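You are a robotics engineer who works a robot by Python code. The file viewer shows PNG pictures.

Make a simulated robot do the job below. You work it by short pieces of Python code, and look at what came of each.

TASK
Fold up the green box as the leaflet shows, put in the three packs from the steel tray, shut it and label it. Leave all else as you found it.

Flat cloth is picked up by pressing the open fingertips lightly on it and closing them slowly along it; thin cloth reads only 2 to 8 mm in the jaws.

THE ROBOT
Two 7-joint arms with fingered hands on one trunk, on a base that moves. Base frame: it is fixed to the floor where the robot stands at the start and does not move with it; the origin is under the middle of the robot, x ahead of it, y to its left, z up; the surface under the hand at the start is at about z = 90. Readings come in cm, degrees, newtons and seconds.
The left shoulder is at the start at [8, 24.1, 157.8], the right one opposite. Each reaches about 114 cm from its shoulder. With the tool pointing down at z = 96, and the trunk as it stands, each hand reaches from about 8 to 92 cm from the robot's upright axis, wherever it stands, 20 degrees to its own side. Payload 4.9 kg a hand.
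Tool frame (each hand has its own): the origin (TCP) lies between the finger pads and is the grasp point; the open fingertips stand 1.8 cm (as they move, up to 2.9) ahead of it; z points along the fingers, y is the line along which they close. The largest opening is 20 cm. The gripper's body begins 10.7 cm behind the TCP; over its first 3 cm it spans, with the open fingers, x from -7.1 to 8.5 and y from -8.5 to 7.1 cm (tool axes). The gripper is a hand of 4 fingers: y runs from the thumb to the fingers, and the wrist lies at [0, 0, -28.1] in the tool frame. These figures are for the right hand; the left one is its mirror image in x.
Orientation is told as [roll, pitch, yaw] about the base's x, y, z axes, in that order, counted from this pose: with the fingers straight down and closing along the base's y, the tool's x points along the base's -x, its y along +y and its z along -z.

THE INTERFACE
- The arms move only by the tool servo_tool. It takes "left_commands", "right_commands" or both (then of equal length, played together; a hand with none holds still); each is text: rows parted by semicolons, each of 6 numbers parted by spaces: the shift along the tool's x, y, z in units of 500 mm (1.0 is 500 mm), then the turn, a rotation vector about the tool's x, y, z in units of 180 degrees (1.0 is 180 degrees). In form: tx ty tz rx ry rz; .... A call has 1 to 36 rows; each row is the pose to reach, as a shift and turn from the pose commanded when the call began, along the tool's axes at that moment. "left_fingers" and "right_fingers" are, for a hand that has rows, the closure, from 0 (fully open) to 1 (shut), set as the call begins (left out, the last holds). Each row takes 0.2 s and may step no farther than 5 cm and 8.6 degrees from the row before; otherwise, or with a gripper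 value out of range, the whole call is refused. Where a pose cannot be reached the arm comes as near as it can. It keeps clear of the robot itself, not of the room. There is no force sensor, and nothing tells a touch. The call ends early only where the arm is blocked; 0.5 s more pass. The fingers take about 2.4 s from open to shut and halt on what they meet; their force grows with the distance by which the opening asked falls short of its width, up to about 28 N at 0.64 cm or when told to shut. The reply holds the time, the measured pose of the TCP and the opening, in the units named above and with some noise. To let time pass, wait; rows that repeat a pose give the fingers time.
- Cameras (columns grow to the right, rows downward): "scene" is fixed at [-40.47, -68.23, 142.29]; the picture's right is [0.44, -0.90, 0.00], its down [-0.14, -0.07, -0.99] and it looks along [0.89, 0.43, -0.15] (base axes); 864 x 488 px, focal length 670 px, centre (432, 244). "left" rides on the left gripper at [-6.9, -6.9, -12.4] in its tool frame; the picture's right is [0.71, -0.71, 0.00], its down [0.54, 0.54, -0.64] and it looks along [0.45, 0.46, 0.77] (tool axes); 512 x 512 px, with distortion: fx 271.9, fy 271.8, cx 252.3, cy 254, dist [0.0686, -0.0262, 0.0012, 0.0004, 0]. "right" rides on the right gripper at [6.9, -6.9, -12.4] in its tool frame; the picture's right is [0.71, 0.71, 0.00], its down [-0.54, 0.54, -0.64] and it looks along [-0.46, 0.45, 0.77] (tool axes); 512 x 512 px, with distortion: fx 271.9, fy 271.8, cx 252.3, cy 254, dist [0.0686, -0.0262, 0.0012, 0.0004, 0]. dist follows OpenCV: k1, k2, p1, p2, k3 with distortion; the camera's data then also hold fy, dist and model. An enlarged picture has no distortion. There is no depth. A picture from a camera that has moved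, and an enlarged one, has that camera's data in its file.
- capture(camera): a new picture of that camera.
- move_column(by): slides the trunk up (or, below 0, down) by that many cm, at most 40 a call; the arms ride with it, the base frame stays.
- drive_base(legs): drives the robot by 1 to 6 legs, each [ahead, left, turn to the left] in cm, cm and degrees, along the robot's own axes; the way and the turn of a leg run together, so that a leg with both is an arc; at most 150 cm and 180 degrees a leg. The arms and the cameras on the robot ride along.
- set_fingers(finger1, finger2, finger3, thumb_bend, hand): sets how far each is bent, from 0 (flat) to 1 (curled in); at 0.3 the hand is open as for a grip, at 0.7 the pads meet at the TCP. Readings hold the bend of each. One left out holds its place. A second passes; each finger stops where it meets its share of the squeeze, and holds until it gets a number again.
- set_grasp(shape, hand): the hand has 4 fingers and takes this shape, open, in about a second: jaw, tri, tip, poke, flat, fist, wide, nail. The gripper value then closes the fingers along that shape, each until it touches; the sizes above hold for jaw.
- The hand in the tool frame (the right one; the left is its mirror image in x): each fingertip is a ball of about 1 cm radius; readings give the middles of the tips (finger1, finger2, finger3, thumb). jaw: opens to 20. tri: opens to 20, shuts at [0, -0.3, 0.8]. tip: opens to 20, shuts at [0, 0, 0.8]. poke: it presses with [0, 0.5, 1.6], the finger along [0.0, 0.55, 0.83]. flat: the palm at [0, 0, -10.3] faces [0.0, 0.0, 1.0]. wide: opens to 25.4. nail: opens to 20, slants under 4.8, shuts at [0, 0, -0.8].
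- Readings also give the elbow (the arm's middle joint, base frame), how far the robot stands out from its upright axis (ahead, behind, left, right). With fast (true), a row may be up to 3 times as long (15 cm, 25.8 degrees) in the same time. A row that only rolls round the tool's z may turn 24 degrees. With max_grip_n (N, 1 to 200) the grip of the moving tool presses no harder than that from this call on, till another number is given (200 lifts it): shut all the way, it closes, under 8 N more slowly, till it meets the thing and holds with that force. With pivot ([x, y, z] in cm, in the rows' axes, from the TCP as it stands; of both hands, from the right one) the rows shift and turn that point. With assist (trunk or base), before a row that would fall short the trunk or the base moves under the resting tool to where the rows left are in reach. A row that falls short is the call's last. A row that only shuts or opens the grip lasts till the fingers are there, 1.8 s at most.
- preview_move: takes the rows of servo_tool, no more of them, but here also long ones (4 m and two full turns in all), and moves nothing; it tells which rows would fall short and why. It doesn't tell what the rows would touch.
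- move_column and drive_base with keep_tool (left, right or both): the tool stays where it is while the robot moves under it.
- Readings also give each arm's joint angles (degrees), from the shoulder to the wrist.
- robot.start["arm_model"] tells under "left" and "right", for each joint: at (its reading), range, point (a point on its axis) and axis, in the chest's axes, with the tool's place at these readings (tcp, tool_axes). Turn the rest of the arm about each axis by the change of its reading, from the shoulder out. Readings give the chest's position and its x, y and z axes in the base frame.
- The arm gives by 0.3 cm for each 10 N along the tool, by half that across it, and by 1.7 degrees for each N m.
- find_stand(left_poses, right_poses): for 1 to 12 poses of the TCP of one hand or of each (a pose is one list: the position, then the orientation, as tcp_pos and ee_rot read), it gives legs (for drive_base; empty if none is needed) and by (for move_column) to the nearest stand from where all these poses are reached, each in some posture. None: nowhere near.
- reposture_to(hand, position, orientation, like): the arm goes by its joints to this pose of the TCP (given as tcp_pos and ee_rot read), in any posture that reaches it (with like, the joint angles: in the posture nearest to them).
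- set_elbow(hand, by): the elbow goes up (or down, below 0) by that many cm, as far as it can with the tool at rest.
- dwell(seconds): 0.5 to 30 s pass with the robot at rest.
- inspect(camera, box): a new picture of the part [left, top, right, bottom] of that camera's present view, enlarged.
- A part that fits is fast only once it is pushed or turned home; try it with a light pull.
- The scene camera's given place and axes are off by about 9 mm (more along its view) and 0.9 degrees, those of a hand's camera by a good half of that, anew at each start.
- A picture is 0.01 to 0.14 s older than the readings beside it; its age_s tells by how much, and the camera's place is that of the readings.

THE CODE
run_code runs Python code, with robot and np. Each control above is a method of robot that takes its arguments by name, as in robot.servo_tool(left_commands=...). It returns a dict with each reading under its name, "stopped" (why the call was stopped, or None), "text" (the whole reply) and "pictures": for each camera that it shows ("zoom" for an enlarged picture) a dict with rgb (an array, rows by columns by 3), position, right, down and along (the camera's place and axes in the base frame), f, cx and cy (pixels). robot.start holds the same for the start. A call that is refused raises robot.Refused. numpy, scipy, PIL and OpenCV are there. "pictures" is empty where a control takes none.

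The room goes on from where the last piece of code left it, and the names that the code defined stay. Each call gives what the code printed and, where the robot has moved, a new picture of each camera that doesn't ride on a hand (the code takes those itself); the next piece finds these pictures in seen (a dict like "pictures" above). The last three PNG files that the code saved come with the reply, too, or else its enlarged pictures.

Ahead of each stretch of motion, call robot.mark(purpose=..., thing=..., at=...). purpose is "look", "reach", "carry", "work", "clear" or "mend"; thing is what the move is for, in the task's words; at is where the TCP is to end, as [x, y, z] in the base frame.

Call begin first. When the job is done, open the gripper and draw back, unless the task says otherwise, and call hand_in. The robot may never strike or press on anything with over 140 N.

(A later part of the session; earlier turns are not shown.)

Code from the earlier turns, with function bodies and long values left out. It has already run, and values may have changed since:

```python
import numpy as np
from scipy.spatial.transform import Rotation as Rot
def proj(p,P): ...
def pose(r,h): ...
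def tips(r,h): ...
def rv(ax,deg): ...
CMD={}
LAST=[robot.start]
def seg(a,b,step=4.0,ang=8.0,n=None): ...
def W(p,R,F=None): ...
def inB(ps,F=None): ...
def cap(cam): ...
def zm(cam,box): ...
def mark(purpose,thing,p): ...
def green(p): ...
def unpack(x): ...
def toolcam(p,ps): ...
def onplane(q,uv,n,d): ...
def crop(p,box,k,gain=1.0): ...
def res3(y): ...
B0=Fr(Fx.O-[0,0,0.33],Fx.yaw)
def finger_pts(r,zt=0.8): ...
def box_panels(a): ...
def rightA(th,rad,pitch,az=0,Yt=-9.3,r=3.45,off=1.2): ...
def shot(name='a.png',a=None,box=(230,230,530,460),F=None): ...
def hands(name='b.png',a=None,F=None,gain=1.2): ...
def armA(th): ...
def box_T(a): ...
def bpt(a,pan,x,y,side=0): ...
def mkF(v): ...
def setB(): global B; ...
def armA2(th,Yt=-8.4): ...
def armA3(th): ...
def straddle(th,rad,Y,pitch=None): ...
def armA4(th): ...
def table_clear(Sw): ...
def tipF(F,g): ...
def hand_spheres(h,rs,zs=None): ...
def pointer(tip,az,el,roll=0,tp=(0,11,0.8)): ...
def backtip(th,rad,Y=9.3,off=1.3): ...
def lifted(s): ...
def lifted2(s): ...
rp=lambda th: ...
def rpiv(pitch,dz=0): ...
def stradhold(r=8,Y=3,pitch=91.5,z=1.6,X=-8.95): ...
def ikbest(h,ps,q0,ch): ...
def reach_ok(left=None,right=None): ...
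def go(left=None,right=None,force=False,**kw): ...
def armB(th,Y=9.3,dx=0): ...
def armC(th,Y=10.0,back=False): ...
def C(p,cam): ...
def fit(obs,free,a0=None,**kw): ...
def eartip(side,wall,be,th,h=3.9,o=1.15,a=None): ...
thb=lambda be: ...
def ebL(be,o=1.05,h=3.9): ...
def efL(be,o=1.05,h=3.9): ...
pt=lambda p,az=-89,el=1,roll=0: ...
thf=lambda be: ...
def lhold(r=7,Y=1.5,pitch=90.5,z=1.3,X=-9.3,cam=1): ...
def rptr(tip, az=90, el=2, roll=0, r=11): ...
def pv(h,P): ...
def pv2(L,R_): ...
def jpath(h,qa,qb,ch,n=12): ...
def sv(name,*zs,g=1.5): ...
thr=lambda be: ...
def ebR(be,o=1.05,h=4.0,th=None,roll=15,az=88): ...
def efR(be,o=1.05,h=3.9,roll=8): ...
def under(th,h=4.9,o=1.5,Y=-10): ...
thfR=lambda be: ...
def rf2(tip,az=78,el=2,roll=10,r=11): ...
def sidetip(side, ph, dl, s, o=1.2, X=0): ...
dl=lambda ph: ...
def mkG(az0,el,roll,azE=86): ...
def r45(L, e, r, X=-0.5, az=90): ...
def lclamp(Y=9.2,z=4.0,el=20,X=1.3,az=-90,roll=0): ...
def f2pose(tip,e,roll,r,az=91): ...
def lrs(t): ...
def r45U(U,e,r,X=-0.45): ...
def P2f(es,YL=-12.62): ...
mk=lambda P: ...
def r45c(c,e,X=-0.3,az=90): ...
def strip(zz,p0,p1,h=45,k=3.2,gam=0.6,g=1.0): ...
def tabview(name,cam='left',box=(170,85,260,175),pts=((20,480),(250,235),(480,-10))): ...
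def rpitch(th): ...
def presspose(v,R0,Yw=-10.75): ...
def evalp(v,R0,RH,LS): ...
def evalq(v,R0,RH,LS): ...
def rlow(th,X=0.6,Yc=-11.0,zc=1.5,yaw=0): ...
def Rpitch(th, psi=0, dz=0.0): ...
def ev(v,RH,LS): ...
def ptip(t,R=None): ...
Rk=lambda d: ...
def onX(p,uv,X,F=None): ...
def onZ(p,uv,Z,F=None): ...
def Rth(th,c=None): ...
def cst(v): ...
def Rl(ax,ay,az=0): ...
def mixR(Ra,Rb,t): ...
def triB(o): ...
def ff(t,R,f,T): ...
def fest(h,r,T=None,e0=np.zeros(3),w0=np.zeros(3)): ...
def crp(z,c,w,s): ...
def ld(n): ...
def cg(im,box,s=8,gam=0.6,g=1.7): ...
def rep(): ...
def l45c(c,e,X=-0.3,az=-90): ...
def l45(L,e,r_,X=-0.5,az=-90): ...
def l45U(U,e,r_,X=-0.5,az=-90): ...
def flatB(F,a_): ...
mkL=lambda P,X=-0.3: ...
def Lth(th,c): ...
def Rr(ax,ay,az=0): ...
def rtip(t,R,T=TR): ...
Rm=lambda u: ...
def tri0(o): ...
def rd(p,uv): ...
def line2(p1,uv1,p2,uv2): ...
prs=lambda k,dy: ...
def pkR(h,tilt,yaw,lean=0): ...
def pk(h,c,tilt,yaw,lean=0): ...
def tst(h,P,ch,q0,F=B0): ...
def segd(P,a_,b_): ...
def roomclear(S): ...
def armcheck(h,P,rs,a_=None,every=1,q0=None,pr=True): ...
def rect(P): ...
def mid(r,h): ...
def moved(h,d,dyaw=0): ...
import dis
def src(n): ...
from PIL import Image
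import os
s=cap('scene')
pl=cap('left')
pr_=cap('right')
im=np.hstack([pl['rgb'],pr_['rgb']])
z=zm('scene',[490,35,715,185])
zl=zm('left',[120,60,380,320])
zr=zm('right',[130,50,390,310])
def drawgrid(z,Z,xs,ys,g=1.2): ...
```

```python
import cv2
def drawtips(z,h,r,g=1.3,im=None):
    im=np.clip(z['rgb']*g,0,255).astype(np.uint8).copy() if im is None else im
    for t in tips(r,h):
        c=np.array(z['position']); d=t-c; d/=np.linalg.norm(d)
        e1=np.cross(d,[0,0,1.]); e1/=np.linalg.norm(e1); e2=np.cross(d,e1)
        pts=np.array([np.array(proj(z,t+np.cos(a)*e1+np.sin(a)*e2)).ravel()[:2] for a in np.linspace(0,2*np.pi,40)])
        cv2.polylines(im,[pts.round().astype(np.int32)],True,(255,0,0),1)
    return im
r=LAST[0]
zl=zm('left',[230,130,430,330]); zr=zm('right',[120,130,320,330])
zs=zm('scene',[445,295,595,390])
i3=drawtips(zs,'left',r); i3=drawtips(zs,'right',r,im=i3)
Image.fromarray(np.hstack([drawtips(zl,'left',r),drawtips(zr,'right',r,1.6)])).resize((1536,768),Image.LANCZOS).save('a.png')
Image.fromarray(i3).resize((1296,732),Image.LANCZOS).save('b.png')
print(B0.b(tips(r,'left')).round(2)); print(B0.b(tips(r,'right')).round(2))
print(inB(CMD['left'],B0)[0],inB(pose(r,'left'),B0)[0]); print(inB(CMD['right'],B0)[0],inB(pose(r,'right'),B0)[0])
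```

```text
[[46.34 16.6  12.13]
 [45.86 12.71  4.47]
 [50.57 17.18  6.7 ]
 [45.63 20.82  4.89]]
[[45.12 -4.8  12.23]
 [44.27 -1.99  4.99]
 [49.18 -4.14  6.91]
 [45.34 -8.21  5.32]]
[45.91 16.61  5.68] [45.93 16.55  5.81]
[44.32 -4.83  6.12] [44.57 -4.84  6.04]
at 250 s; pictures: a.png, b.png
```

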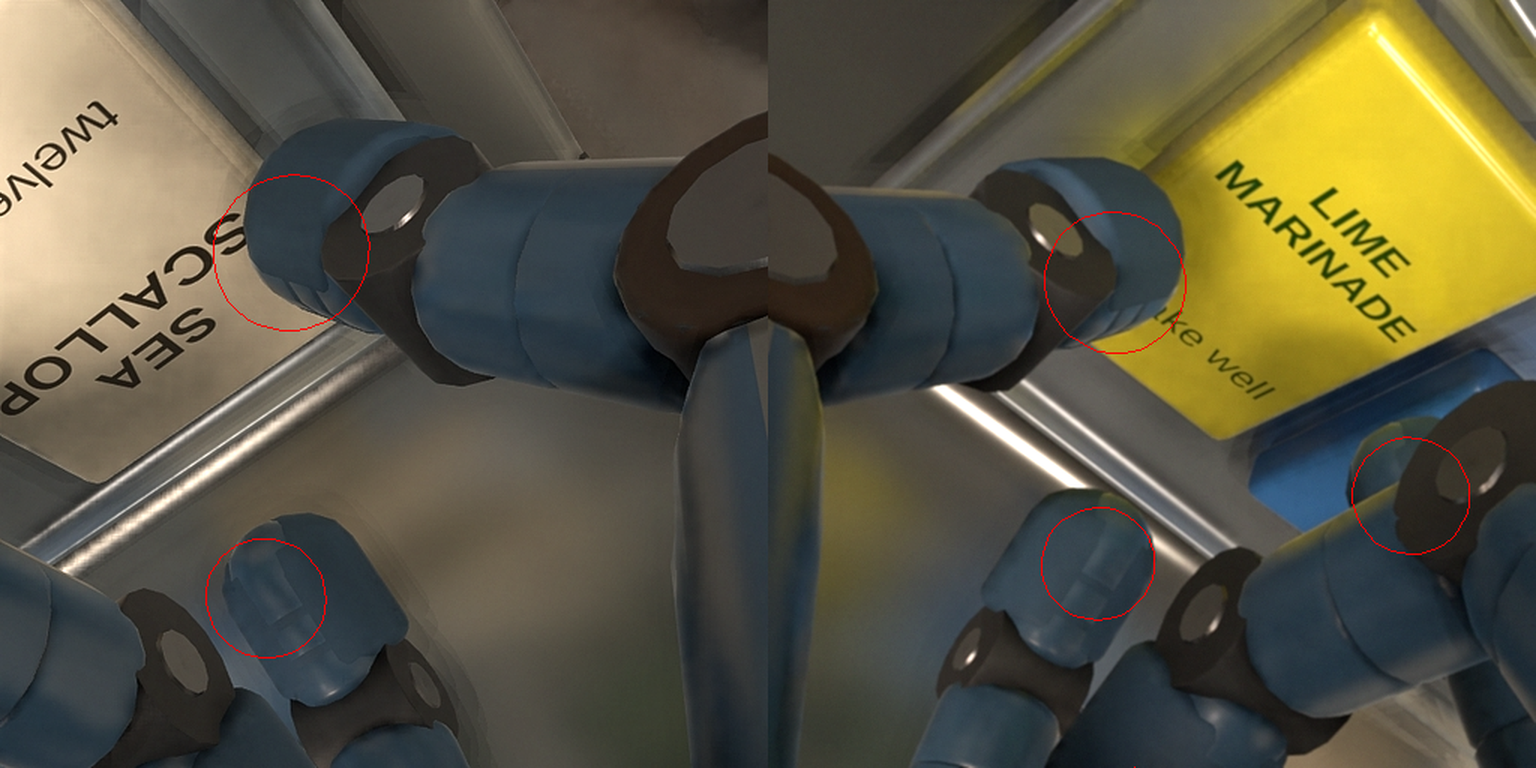

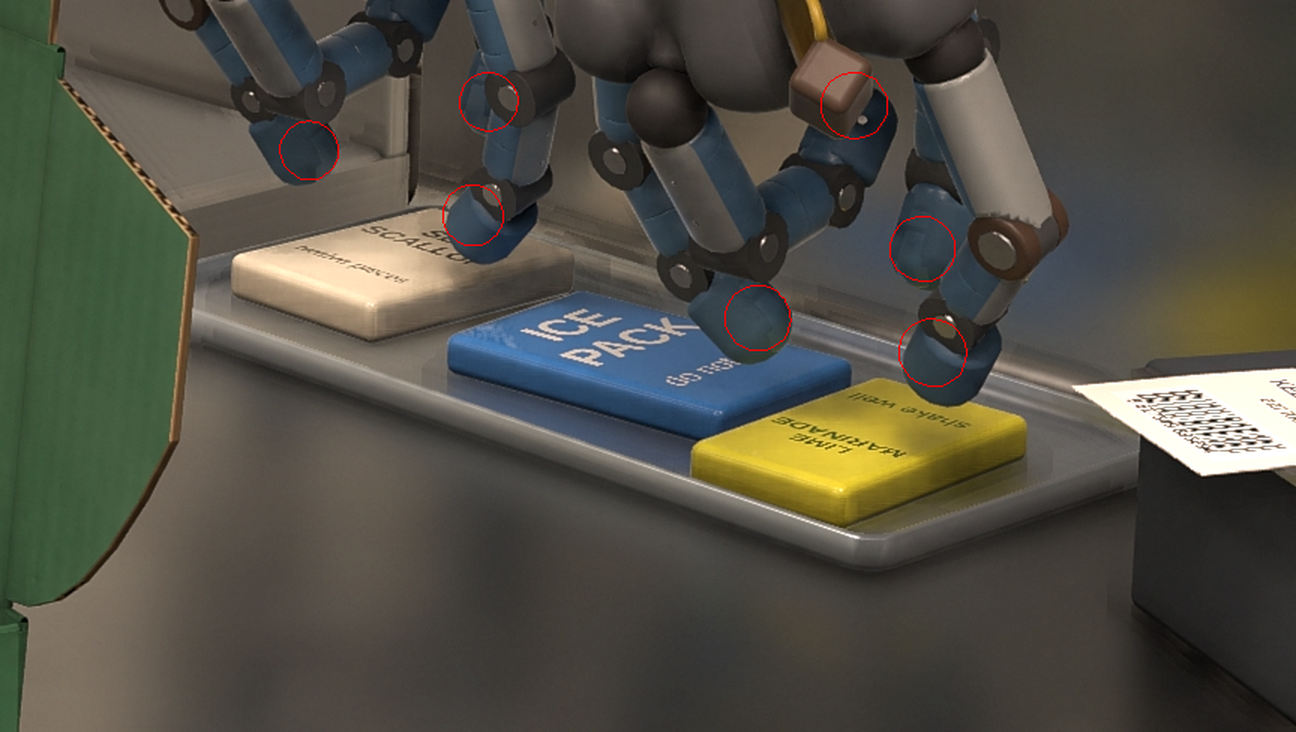

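```python
r=LAST[0]
zs=zm('scene',[520,310,590,349.5])
Image.fromarray(drawtips(zs,'right',r,2.0)).resize((1296,732),Image.LANCZOS).save('a.png')
zs2=zm('scene',[455,288,525,327.5])
Image.fromarray(drawtips(zs2,'left',r,2.0)).resize((1296,732),Image.LANCZOS).save('b.png')
z1=zm('left',[240,250,350,360]); z2=zm('right',[160,245,270,355])
Image.fromarray(np.hstack([drawtips(z1,'left',r,2.0),drawtips(z2,'right',r,2.5)])).resize((1536,768),Image.LANCZOS).save('c.png')
```

```text
at 250 s; pictures: a.png, b.png, c.png
```

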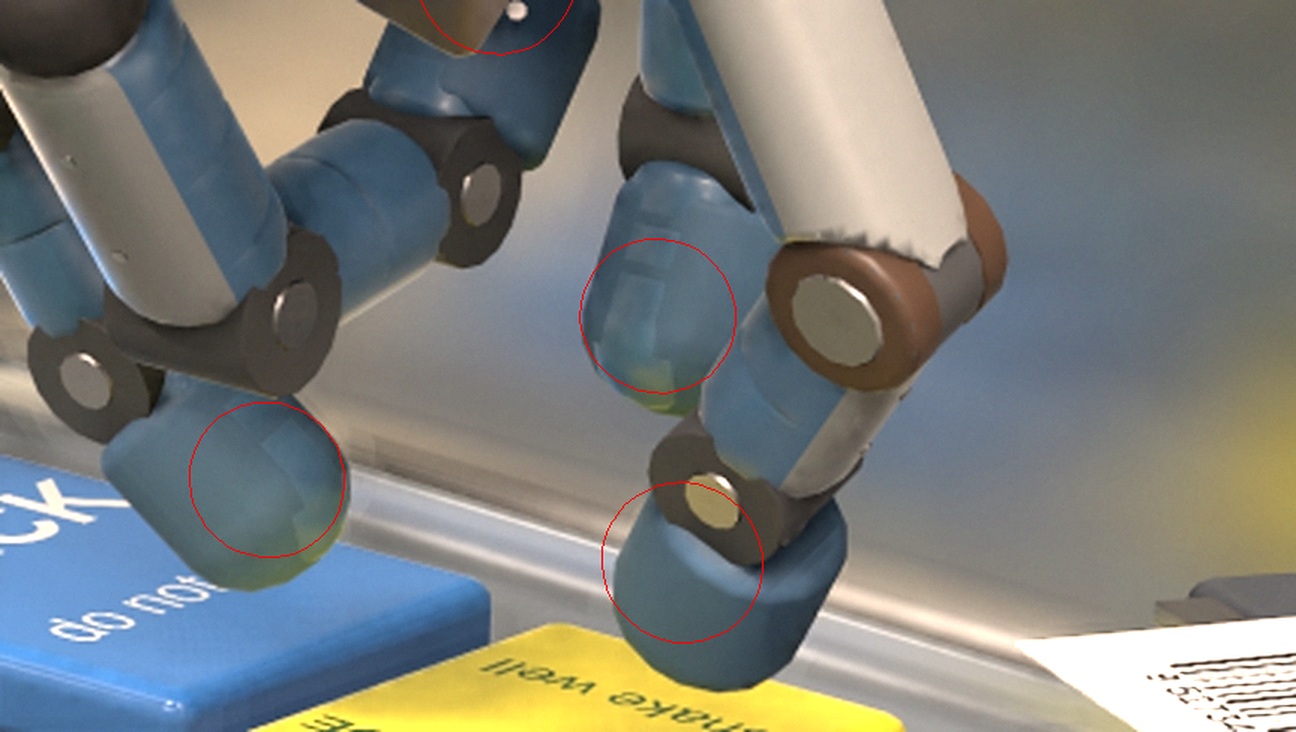

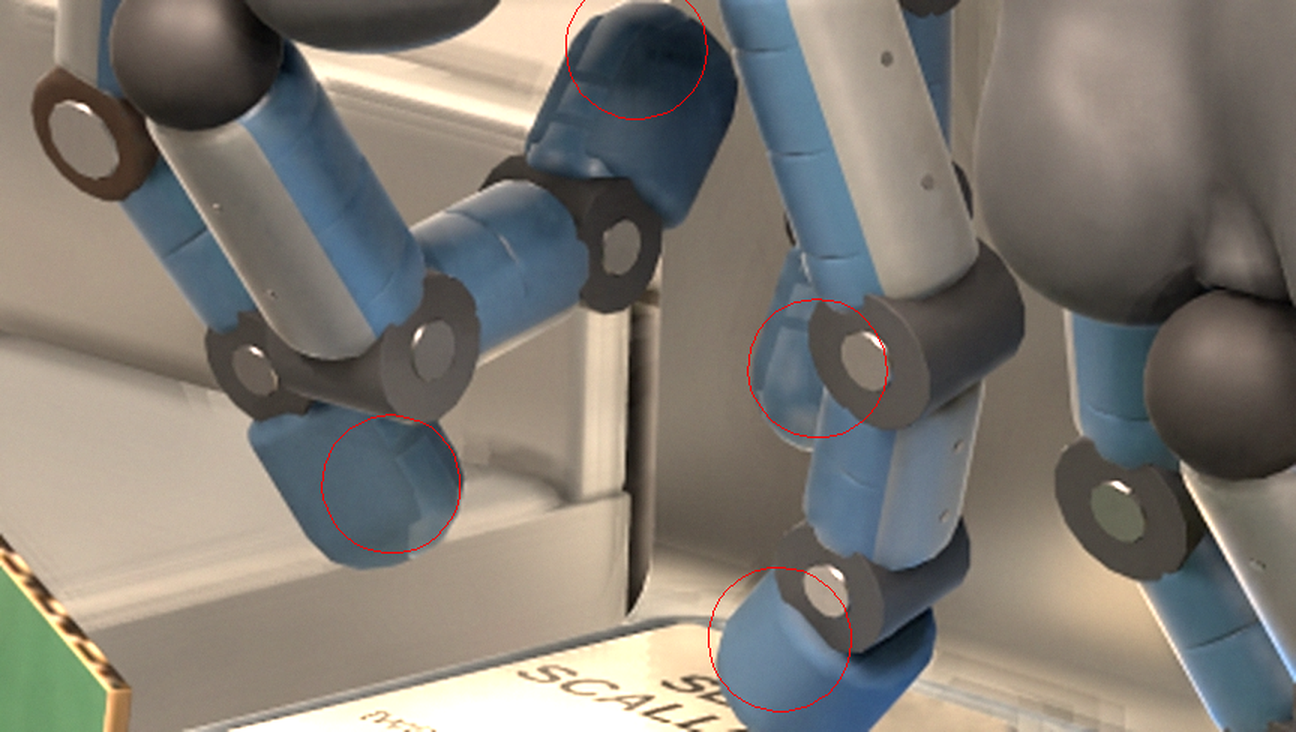

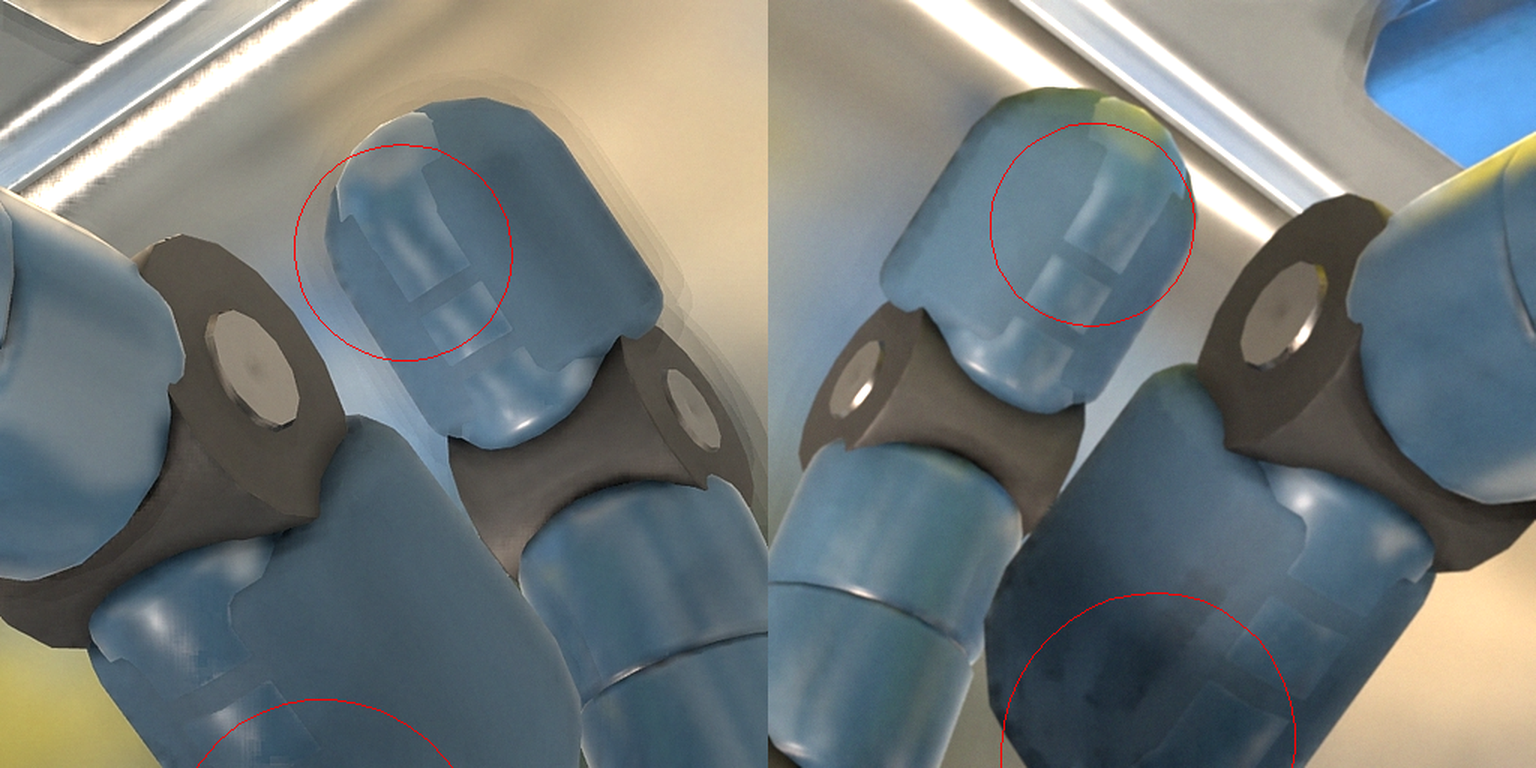

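```python
mark('mend','cream pack (sea scallop) in the steel tray',B0.w(np.array([47,17,2.5])))
r=robot.set_fingers(finger2=0.528,thumb_bend=0.56,hand='left'); LAST[0]=r
r=robot.set_fingers(finger2=0.55,thumb_bend=0.59,hand='right'); LAST[0]=r
for h in('left','right'): print(h,r[h+'_bend'],r[h+'_fingertips'],B0.b(tips(r,h))[[1,3]].round(2).tolist())
```

```text
left [1.0, 0.52, 0.55, 0.56] [[2.59, 0.0, -5.78], [-0.09, 5.52, 0.78], [4.7, 0.02, 0.79], [-0.02, -4.6, 0.82]] [[46.93, 11.17, 4.96], [45.6, 21.21, 4.95]]
right [1.0, 0.55, 0.55, 0.59] [[-2.67, -0.04, -5.62], [-0.03, 4.7, 0.85], [-4.68, -0.03, 0.8], [-0.08, -3.76, 0.84]] [[44.04, -0.2, 5.29], [45.41, -8.55, 5.3]]
at 253 s; pictures: scene
```

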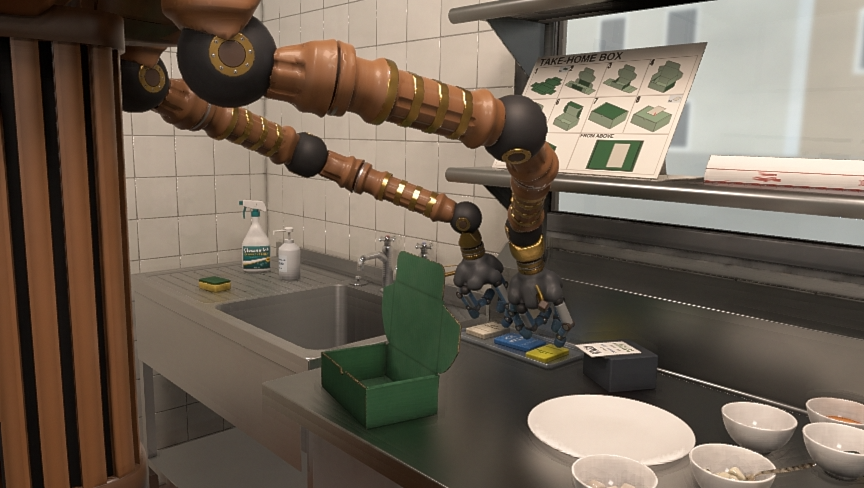

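```python
def packpts(c,yaw,L,Wd,z0,z1):
    R=rv([0,0,1],yaw); out=[]
    for z in (z0,z1):
        out.append([np.r_[c,0]+R@np.array([sx*L/2,sy*Wd/2,0])+[0,0,z] for sx,sy in((-1,-1),(-1,1),(1,1),(1,-1))])
    return np.array(out)
PK={'cream':((47.1,17.4),5,10,7,0.45,1.8),'blue':((47.3,5.5),11,7.2,10.8,0.45,1.5),'yellow':((45.9,-4.95),7.5,10,5.65,0.45,1.75)}
def drawpk(z,im,PK=PK):
    for k,v in PK.items():
        P=packpts(*v)
        U=np.array([[np.array(proj(z,B0.w(p))).ravel()[:2] for p in Q] for Q in P])
        if np.abs(U).max()>5000: continue
        U=U.round().astype(np.int32)
        cv2.polylines(im,[U[0]],True,(0,255,0),1); cv2.polylines(im,[U[1]],True,(255,0,255),1)
    return im
r=LAST[0]
zs=zm('scene',[455,305,585,378]); i3=drawtips(zs,'left',r); i3=drawtips(zs,'right',r,im=i3)
Image.fromarray(drawpk(zs,i3)).resize((1512,854),Image.LANCZOS).save('a.png')
zl=zm('left',[60,70,360,370]); zr=zm('right',[130,70,390,330])
Image.fromarray(np.hstack([drawpk(zl,drawtips(zl,'left',r)),drawpk(zr,drawtips(zr,'right',r,1.6))])).resize((1536,768),Image.LANCZOS).save('b.png')
```

```text
at 253 s; pictures: a.png, b.png
```

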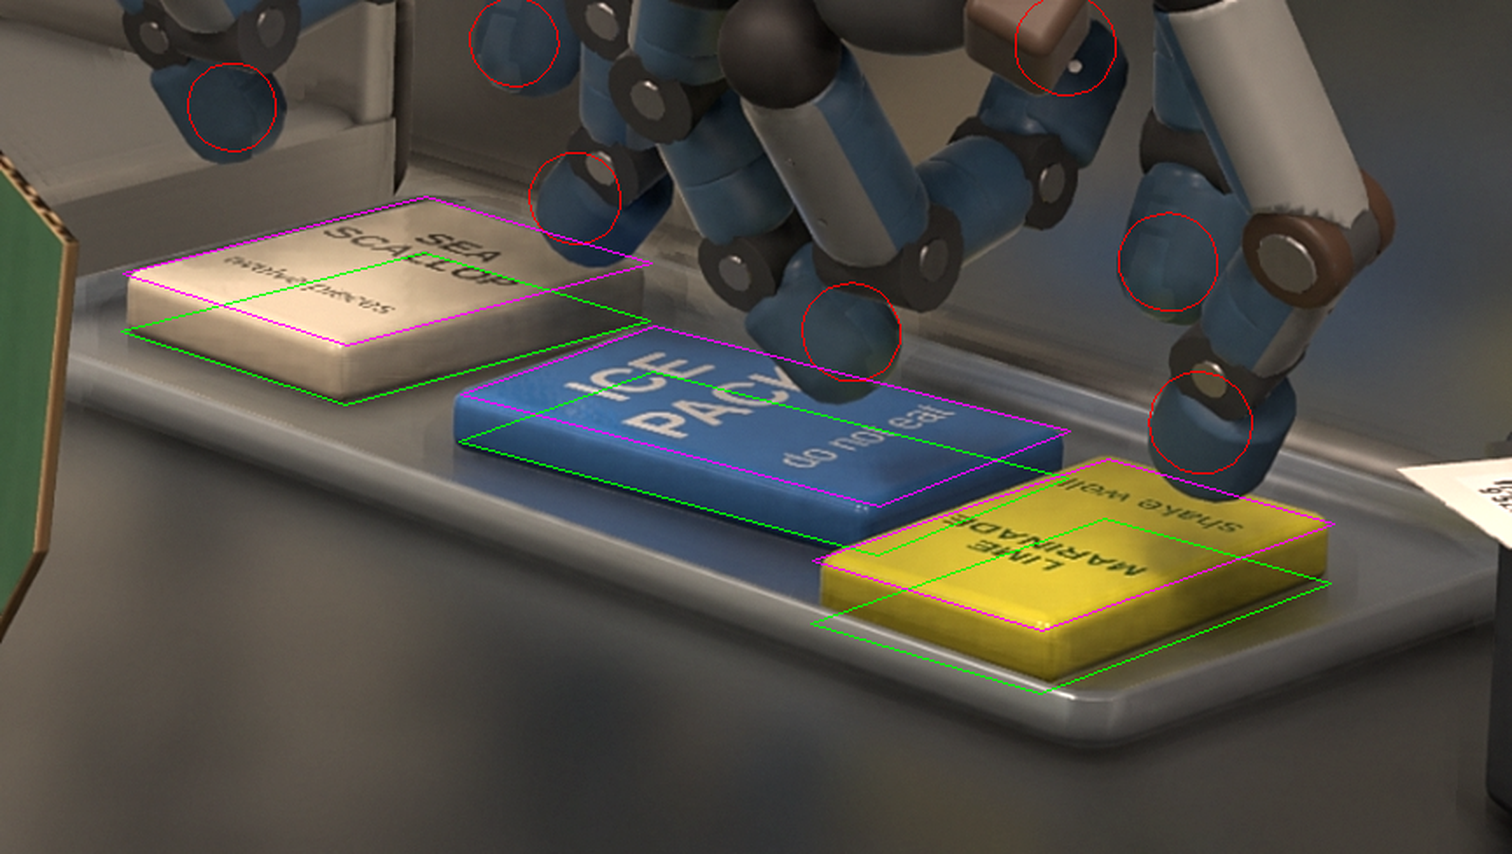

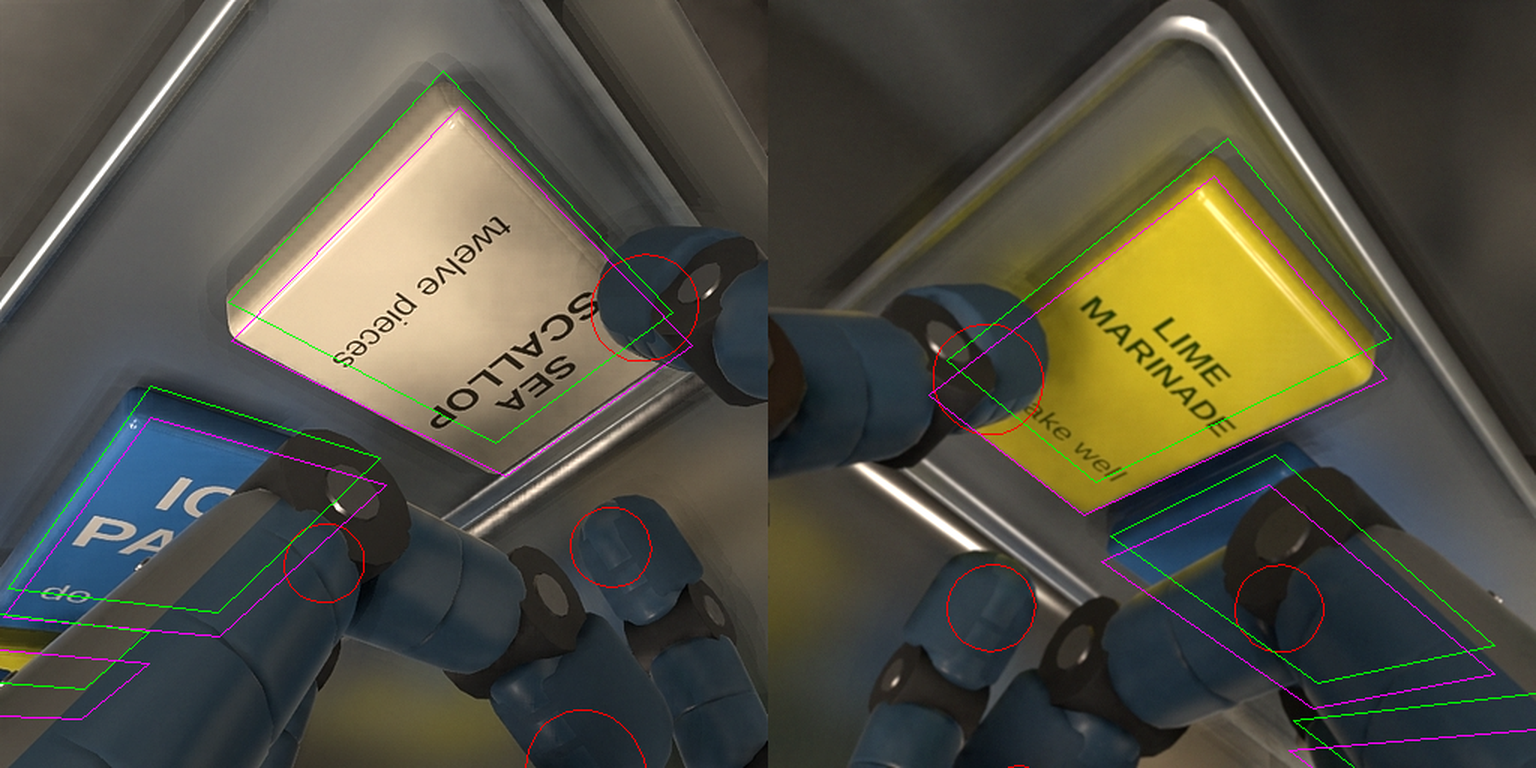

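```python
def tp(h,k,pos,yaw,tilt=20,r=None,lean=0):
    r=r or LAST[0]; R=pkR(h,tilt,yaw,lean); t=np.array(r[h+'_fingertips'][k]); t=t*np.array([0,1,0])+[0,0,0.8]
    return W(np.array(pos,float)-R@t,R,B0)
def rep(r,hs=('left','right')):
    for h in hs:
        t=B0.b(tips(r,h)); d=inB(pose(r,h),B0)[0]-inB(CMD[h],B0)[0]
        print(h,'bend',r[h+'_bend'],'f2',t[1].round(2),'th',t[3].round(2),'span %.2f'%np.linalg.norm(t[1]-t[3]),'tool',r[h+'_fingertips'][1],r[h+'_fingertips'][3],'meas-cmd',d.round(2))
def looktray(r,n='a.png',box=[455,305,585,378]):
    zs=zm('scene',box); i3=drawtips(zs,'left',r,1.5); i3=drawtips(zs,'right',r,im=i3)
    Image.fromarray(i3).resize((1512,854),Image.LANCZOS).save(n)
ey=np.array([-np.sin(np.radians(5)),np.cos(np.radians(5)),0]); c=np.array([47.05,17.4,0])
Z=np.array([0,0,1.])
wps=[tp('left',1,c-4.8*ey+3.6*Z,5),tp('left',1,c-4.8*ey+2.9*Z,5),tp('left',1,c-4.85*ey+2.42*Z,5),tp('left',1,c-5.35*ey+2.3*Z,5),tp('left',1,c-5.8*ey+2.2*Z,5)]
rows=[seg(CMD['left'],wps[0],n=2)[0]]+wps
print([B0.b(p[0]).round(1) for p in rows])
mark('reach','cream pack (sea scallop)',wps[-1][0])
r=go(left=rows); rep(r,['left'])
r=robot.set_fingers(finger2=0.554,thumb_bend=0.576,hand='left'); LAST[0]=r; rep(r,['left'])
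looktray(r); hands('b.png')
```

```text
[array([46.3, 17.4,  5. ]), array([46.7, 18.1,  4.4]), array([46.7, 18.1,  3.7]), array([46.7, 18. ,  3.2]), array([46.8, 17.5,  3.1]), array([46.8, 17.1,  3. ])]
Traceback (most recent call last):
  File "code257", line 17, in <module>
    r=go(left=rows); rep(r,['left'])
  File "code69", line 12, in go
    ok,t=reach_ok(left,right)
         ~~~~~~~~^^^^^^^^^^^^
  File "code69", line 9, in reach_ok
    a[h+'_commands']=rows(CMD[h],P)
                     ~~~~^^^^^^^^^^
TypeError: 'list' object is not callable
at 253 s; pictures: none, as the robot has not moved
```

```python
import types
rowsL=rows
def rows(start,P):
    p0,R0=start; out=[]
    for p,R in P:
        t=R0.T@(np.array(p)-p0)/50.0; w=Rot.from_matrix(R0.T@R).as_rotvec()/np.pi
        out.append(' '.join('%.5f'%v for v in np.r_[t,w]))
    return '; '.join(out)
def gl(code):
    s=set(i.argval for i in dis.get_instructions(code) if i.opname=='LOAD_GLOBAL')
    for k in code.co_consts:
        if isinstance(k,types.CodeType): s|=gl(k)
    return s
use={}
for n,f in list(globals().items()):
    if isinstance(f,types.FunctionType) and f.__globals__ is globals():
        for g_ in gl(f.__code__): use.setdefault(g_,[]).append(n)
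for g_,v in use.items():
    if g_ in globals() and not callable(globals()[g_]) and not isinstance(globals()[g_],types.ModuleType): print(g_,type(globals()[g_]).__name__,v)
for n in('rows','rep','tp','src'): print(n,use.get(n))
for n in use['rows']:
    print('---',n); 
    ins=[(i.opname,i.argrepr) for i in dis.get_instructions(globals()[n].__code__)]
    print(' '.join(a for o,a in ins if a and not a.startswith('to ')))
```

```text
robot Robot ['zoom', 'preview', 'cap', 'zm', 'mark', 'rawz', '_go', 'reach_ok', 'pv', 'pv2']
tC ndarray ['prs']
TR ndarray ['prs']
RP2 ndarray ['prs']
R_REF ndarray ['eul2R', 'R2eul']
S0 dict ['res']
obsR dict ['res']
R0 ndarray ['res', 'cost']
obsS dict ['res']
T list ['res', 'res2']
tipobs list ['res', 'res2']
keys list ['res']
CAL dict ['C']
AM dict ['fk', 'ik']
CURL ndarray ['hand_spheres']
FLAT ndarray ['hand_spheres']
POKE ndarray ['hand_spheres']
HOOK ndarray ['hand_spheres']
B0 Fr ['table_clear', 'tp', 'chest_at', 'mkF', 'rep', 'flatB', 'tri0', 'line2', 'tst', 'armcheck', 'mid', 'moved', 'drawgrid', 'drawpk']
CMD dict ['sync', 'status', 'go', 'preview', '_go', 'reach_ok', 'f', 'pv', 'pv2', 'fest', 'rep', 'moved']
LAST list ['sync', 'status', 'simq', 'tp', '_go', 'armcheck']
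B Fr ['W', 'inB', 'status', 'simq', 'check', 'shot', 'hands', 'setB', 'onX', 'onZ', 'triB', 'armcheck']
ZM float ['rightA', '_bp', 'box_T', 'bpt', 'straddle', 'backtip', 'eartip', 'sidetip']
HX float ['rightA', 'straddle', 'tipF', 'backtip', 'eartip', 'under']
OB list ['res2']
EP ndarray ['res2']
FO list ['res3']
TC dict ['res3']
STORE list ['fit']
STATE dict ['setB', '_fit', 'flatB']
Rbase ndarray ['Rl', 'ev', 'Rr']
TP ndarray ['pt', 'ebL', 'efL']
piv ndarray ['rpiv']
pR dict ['rpiv']
RR float ['rpiv', 'fn', 'mk', 'P2f', 'mkL']
LOG list ['_go']
phs list ['mkG']
Rh0 tuple ['rpitch']
Rcur ndarray ['evalp', 'evalq']
pan dict ['evalp']
LS list ['cost', 'cst']
RH ndarray ['cost', 'cst']
pr tuple ['Rpitch']
T2 ndarray ['ptip']
RPl ndarray ['ptip']
Rl0 ndarray ['Rk']
c0 ndarray ['Rth']
pn tuple ['Rth']
th_now float64 ['Rth']
pl dict ['Lth']
thL float64 ['Lth']
cL ndarray ['Lth']
RP_ ndarray ['Rm']
Rc ndarray ['Rm']
rows ['preview', '_go', 'reach_ok', 'pv', 'pv2']
rep None
tp None
src None
--- preview
a max + NULL <code object <genexpr> at 0x7fd9d19629a0, file "<string>", line 200> left, right n 'left' left 'right' right h, P P list + NULL P P -1 n len + NULL P - * + P n 36 bool(>) stretch + NULL CMD h P 36 P rows + NULL CMD h P a, h '_commands' + print + NULL robot preview_move () a 'text' None
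--- _go
'left' left 'right' right h P h, P P h list + NULL P Ps h P max + NULL <code object <genexpr> at 0x7fd9cfd27030, file "<string>", line 184> Ps values + NULL|self n Ps h, Ps h Ps, h -1 n len + NULL Ps, h - * += lf, rf ('left', 'right') fs int + NULL np ceil + NULL|self n 36 / nc int + NULL np ceil + NULL|self n, nc / m range + NULL 0 n, m i dict + NULL kw a Ps items + NULL|self h, P rows + NULL CMD h P, i i, m + a, h '_commands' + fs, h i 0 bool(==) float + NULL fs, h a, h '_fingers' + robot servo_tool () a r, r LAST 0 LOG append + NULL|self a, r 'text' Ps items + NULL|self h, P P, i i, m + -1 CMD h r 'stopped' print + NULL 'STOPPED' r 'text' status + NULL r sync + NULL r list + NULL Ps RuntimeError + NULL 'stopped' quiet status + NULL r r P h
--- reach_ok
a max + NULL <code object <genexpr> at 0x7fd9cfa20470, file "code69", line 4> left, right n 'left' left 'right' right h, P P list + NULL P P -1 n len + NULL P - * + P n 36 bool(>) stretch + NULL CMD h P 36 P rows + NULL CMD h P a, h '_commands' + robot preview_move () a 'text' t, t startswith + NULL|self 'every row is in reach' t
--- pv
len + NULL P 36 bool(>) stretch + NULL CMD h P 36 P robot preview_move () h '_commands' + rows + NULL CMD h P 'text' t, t split + NULL|self '\n' h + ' fingertips' + 0 None 600
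--- pv2
max + NULL len + NULL L len + NULL R_ n list + NULL L L -1 n len + NULL L - * + L list + NULL R_ R_ -1 n len + NULL R_ - * + R_ n 36 bool(>) stretch + NULL CMD 'left' L 36 L stretch + NULL CMD 'right' R_ 36 R_ robot preview_move + NULL|self rows + NULL CMD 'left' L rows + NULL CMD 'right' R_ ('left_commands', 'right_commands') 'text' t, t split + NULL|self '\nleft fingertips' 0 None 700
at 253 s; pictures: none, as the robot has not moved
```

```python
print(rows(CMD['left'],rowsL)); print(pv('left',rowsL))
mark('reach','cream pack (sea scallop)',rowsL[-1][0])
r=go(left=rowsL); rep(r,['left'])
r=robot.set_fingers(finger2=0.554,thumb_bend=0.576,hand='left'); LAST[0]=r; rep(r,['left'])
looktray(r); _=hands('b.png')
```

```text
0.00486 -0.01353 0.01593 -0.00285 0.00000 0.00783; 0.00972 -0.02706 0.03185 -0.00570 -0.00000 0.01566; 0.00493 -0.02706 0.04501 -0.00570 -0.00000 0.01566; 0.00160 -0.02606 0.05401 -0.00570 -0.00000 0.01566; 0.00028 -0.01607 0.05609 -0.00570 -0.00000 0.01566; -0.00084 -0.00708 0.05780 -0.00570 -0.00000 0.01566
every row is in reach
left B [44.5  26.71  3.06] err [0.05 0.14 0.1 ] [0.25 0.16 0.3 ] w 6.61 q [18.5, 69.7, -101.6, 53.4, 62.6, -55.4, -38.4] bend [1.0, 0.52, 0.55, 0.56]
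right B [44.99  4.5   6.04] err [ 0.16 -0.   -0.08] [ 0.15 -0.17  0.03] w 6.46 q [16.7, 82.3, -120.5, 63.7, 78.5, -44.6, -39.7] bend [1.0, 0.55, 0.55, 0.59]
t 254.9 stopped None
left bend [1.0, 0.52, 0.55, 0.56] f2 [47.56 11.75  2.27] th [46.7  21.58  2.38] span 9.87 tool [-0.09, 5.52, 0.78] [-0.02, -4.35, 0.74] meas-cmd [0.07 0.13 0.1 ]
left bend [1.0, 0.55, 0.55, 0.57] f2 [47.46 12.34  2.32] th [46.66 21.47  2.31] span 9.17 tool [-0.01, 4.83, 0.76] [0.01, -4.34, 0.81] meas-cmd [-0.03  0.02  0.1 ]
at 256 s; pictures: scene, a.png, b.png
```

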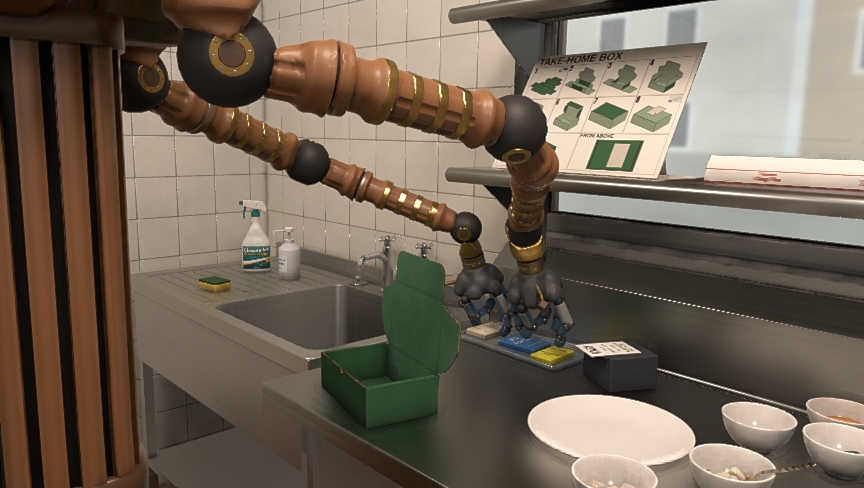

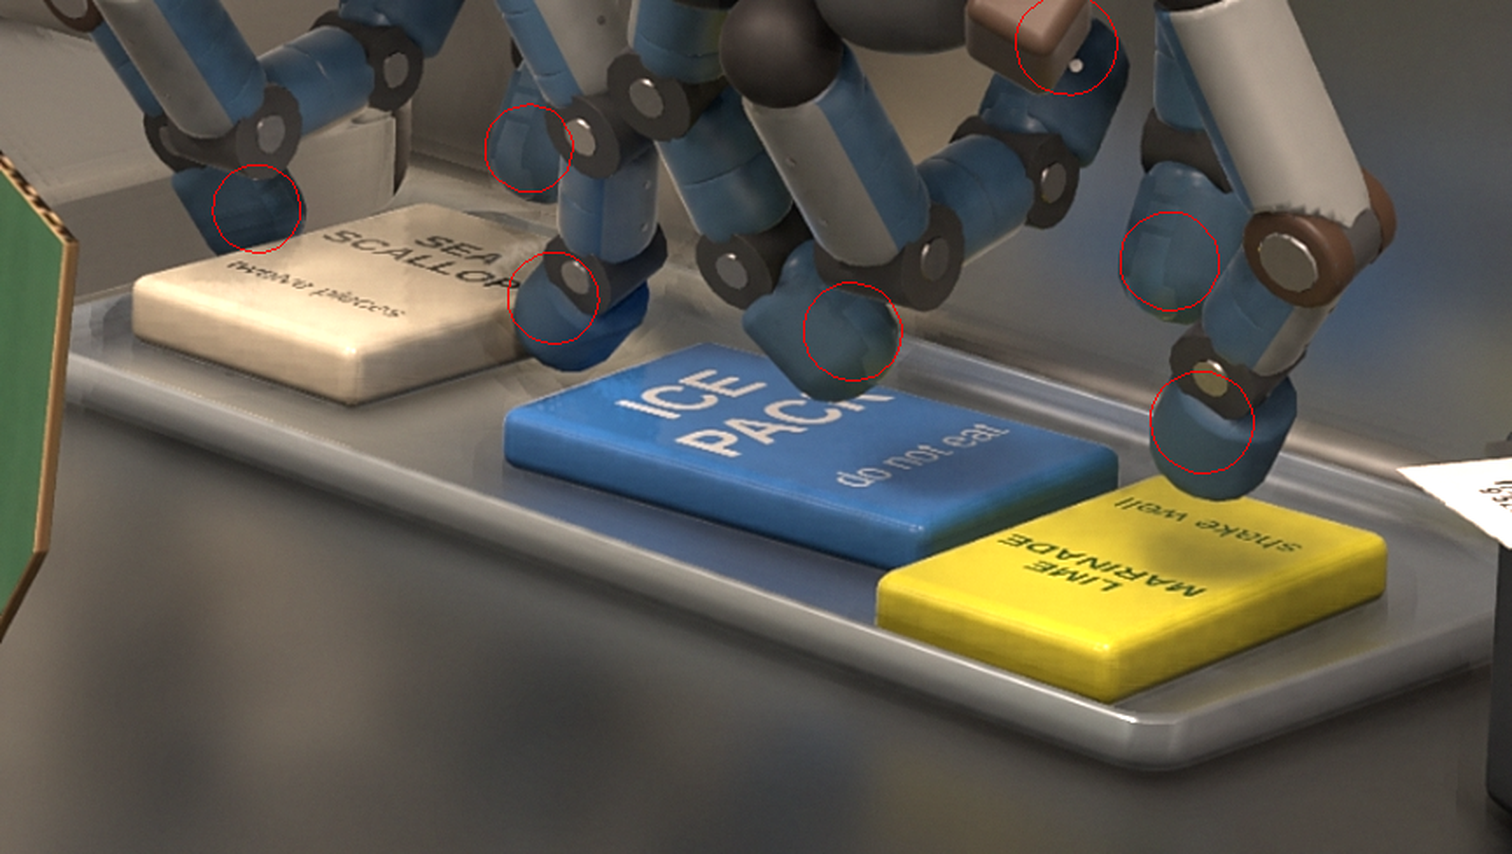

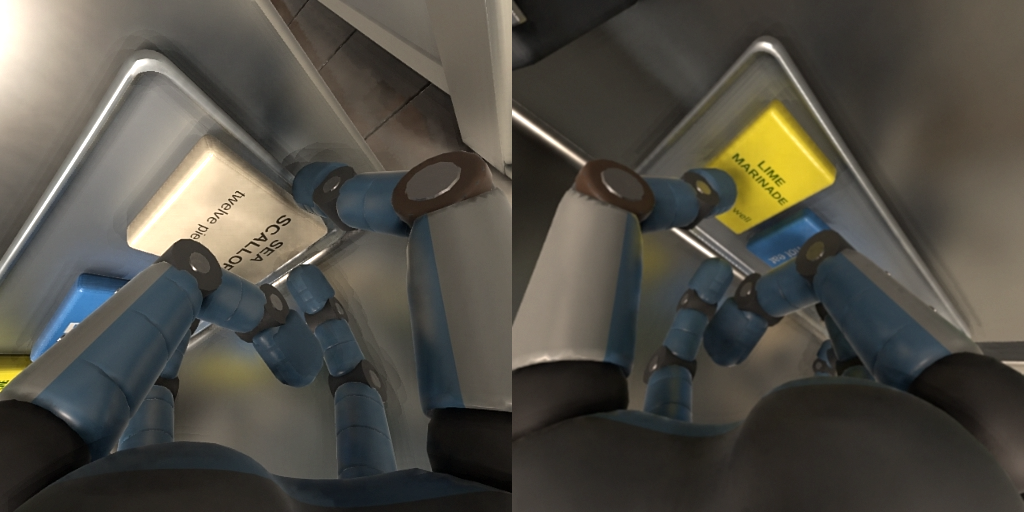

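```python
r=LAST[0]
sh=np.array([0.1,-1.3])
PK={'cream':((47.05,17.15),4,10,6.8,0.45,1.8),'blue':((47.5,4.2),9,7.2,10.8,0.45,1.5),'yellow':((45.95,-6.3),6,10,5.65,0.45,1.75)}
zs=zm('scene',[455,305,585,378]); i3=drawtips(zs,'left',r); i3=drawtips(zs,'right',r,im=i3)
Image.fromarray(drawpk(zs,i3,PK)).resize((1512,854),Image.LANCZOS).save('a.png')
zl=zm('left',[30,30,370,370]); zr=zm('right',[100,30,380,310])
il=drawpk(zl,drawtips(zl,'left',r),PK); ir=drawpk(zr,drawtips(zr,'right',r,1.6),PK)
for zz,ii,ys in((zl,il,range(19,25)),(zr,ir,range(-14,-8))):
    for x in (40,42,44,46):
        for y in ys:
            u=np.array(proj(zz,B0.w(np.array([x,y,1.0])))).ravel(); cv2.circle(ii,(int(round(u[0])),int(round(u[1]))),1,(255,0,0),-1)
            if x==40: cv2.putText(ii,str(y),(int(u[0])+3,int(u[1])),cv2.FONT_HERSHEY_SIMPLEX,0.35,(255,255,0),1)
Image.fromarray(np.hstack([il,ir])).resize((1536,768),Image.LANCZOS).save('b.png')
```

```text
at 256 s; pictures: a.png, b.png
```

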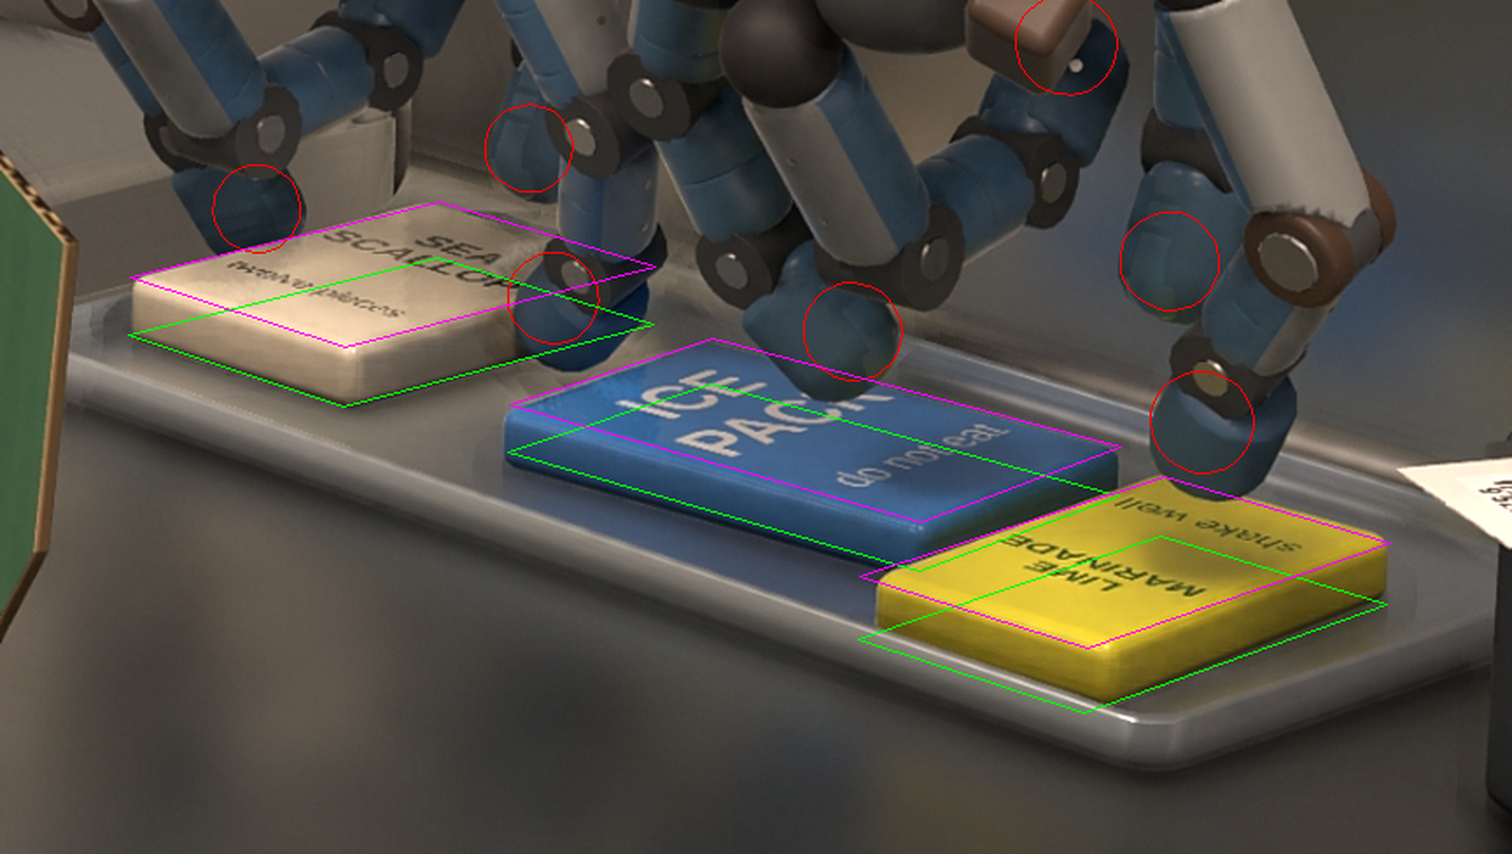

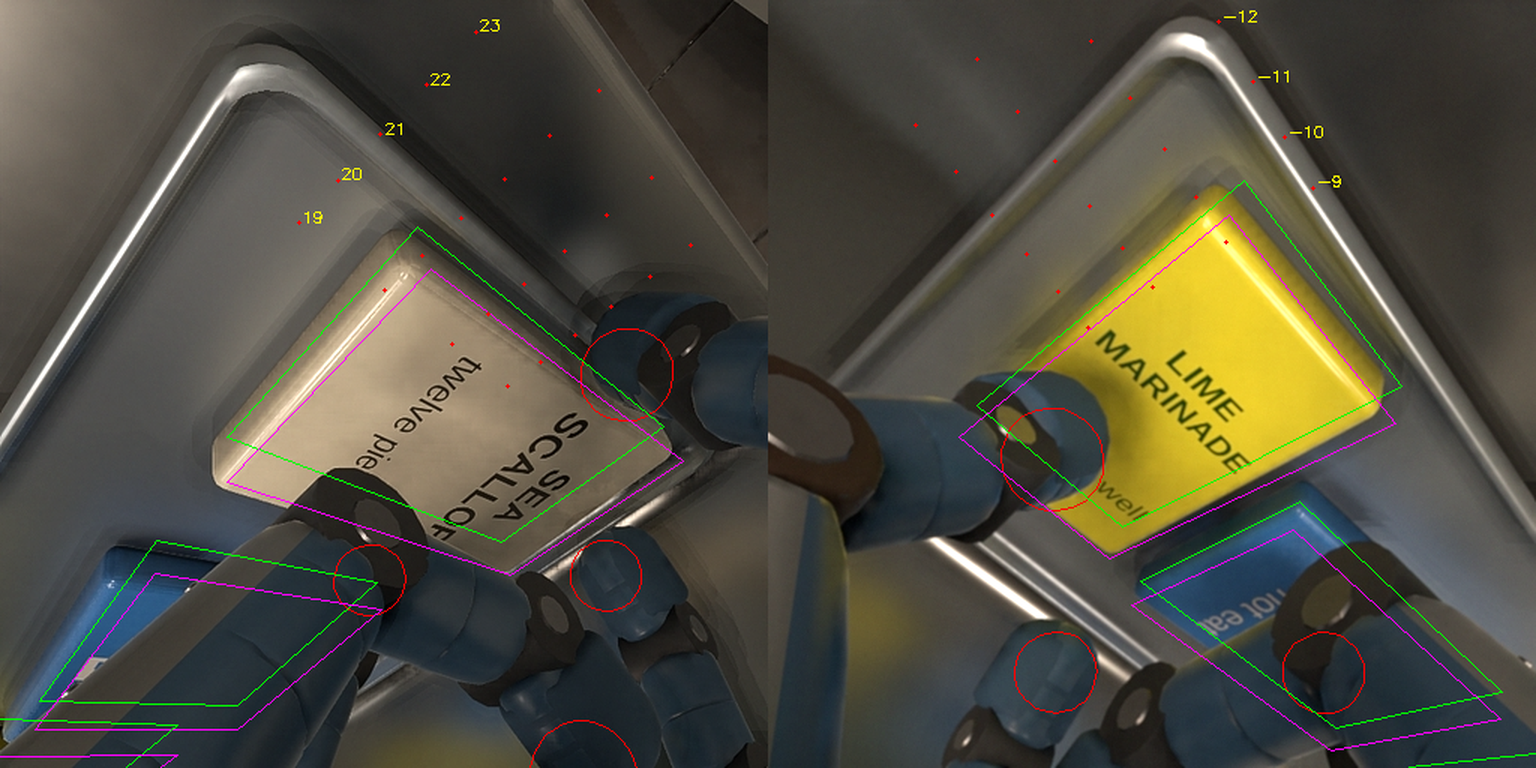

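```python
def thp(Y,z): return tp('left',3,[46.66-(Y-21.47)*0.087,Y,z],5)
PL=[thp(21.4,2.58),thp(20.9,2.6),thp(20.3,2.48),thp(19.6,2.25),thp(18.9,2.15),thp(18.9,2.15),thp(19.4,2.05),thp(19.5,1.68)]
mark('reach','cream pack (sea scallop)',PL[-1][0])
r=go(left=PL,quiet=True); rep(r,['left'])
looktray(r); _=hands('b.png')
```

```text
left bend [1.0, 0.55, 0.55, 0.56] f2 [47.71 10.3   1.91] th [46.94 19.44  1.85] span 9.17 tool [-0.01, 4.83, 0.76] [0.01, -4.34, 0.81] meas-cmd [ 0.1  -0.06  0.18]
at 258 s; pictures: scene, a.png, b.png
```

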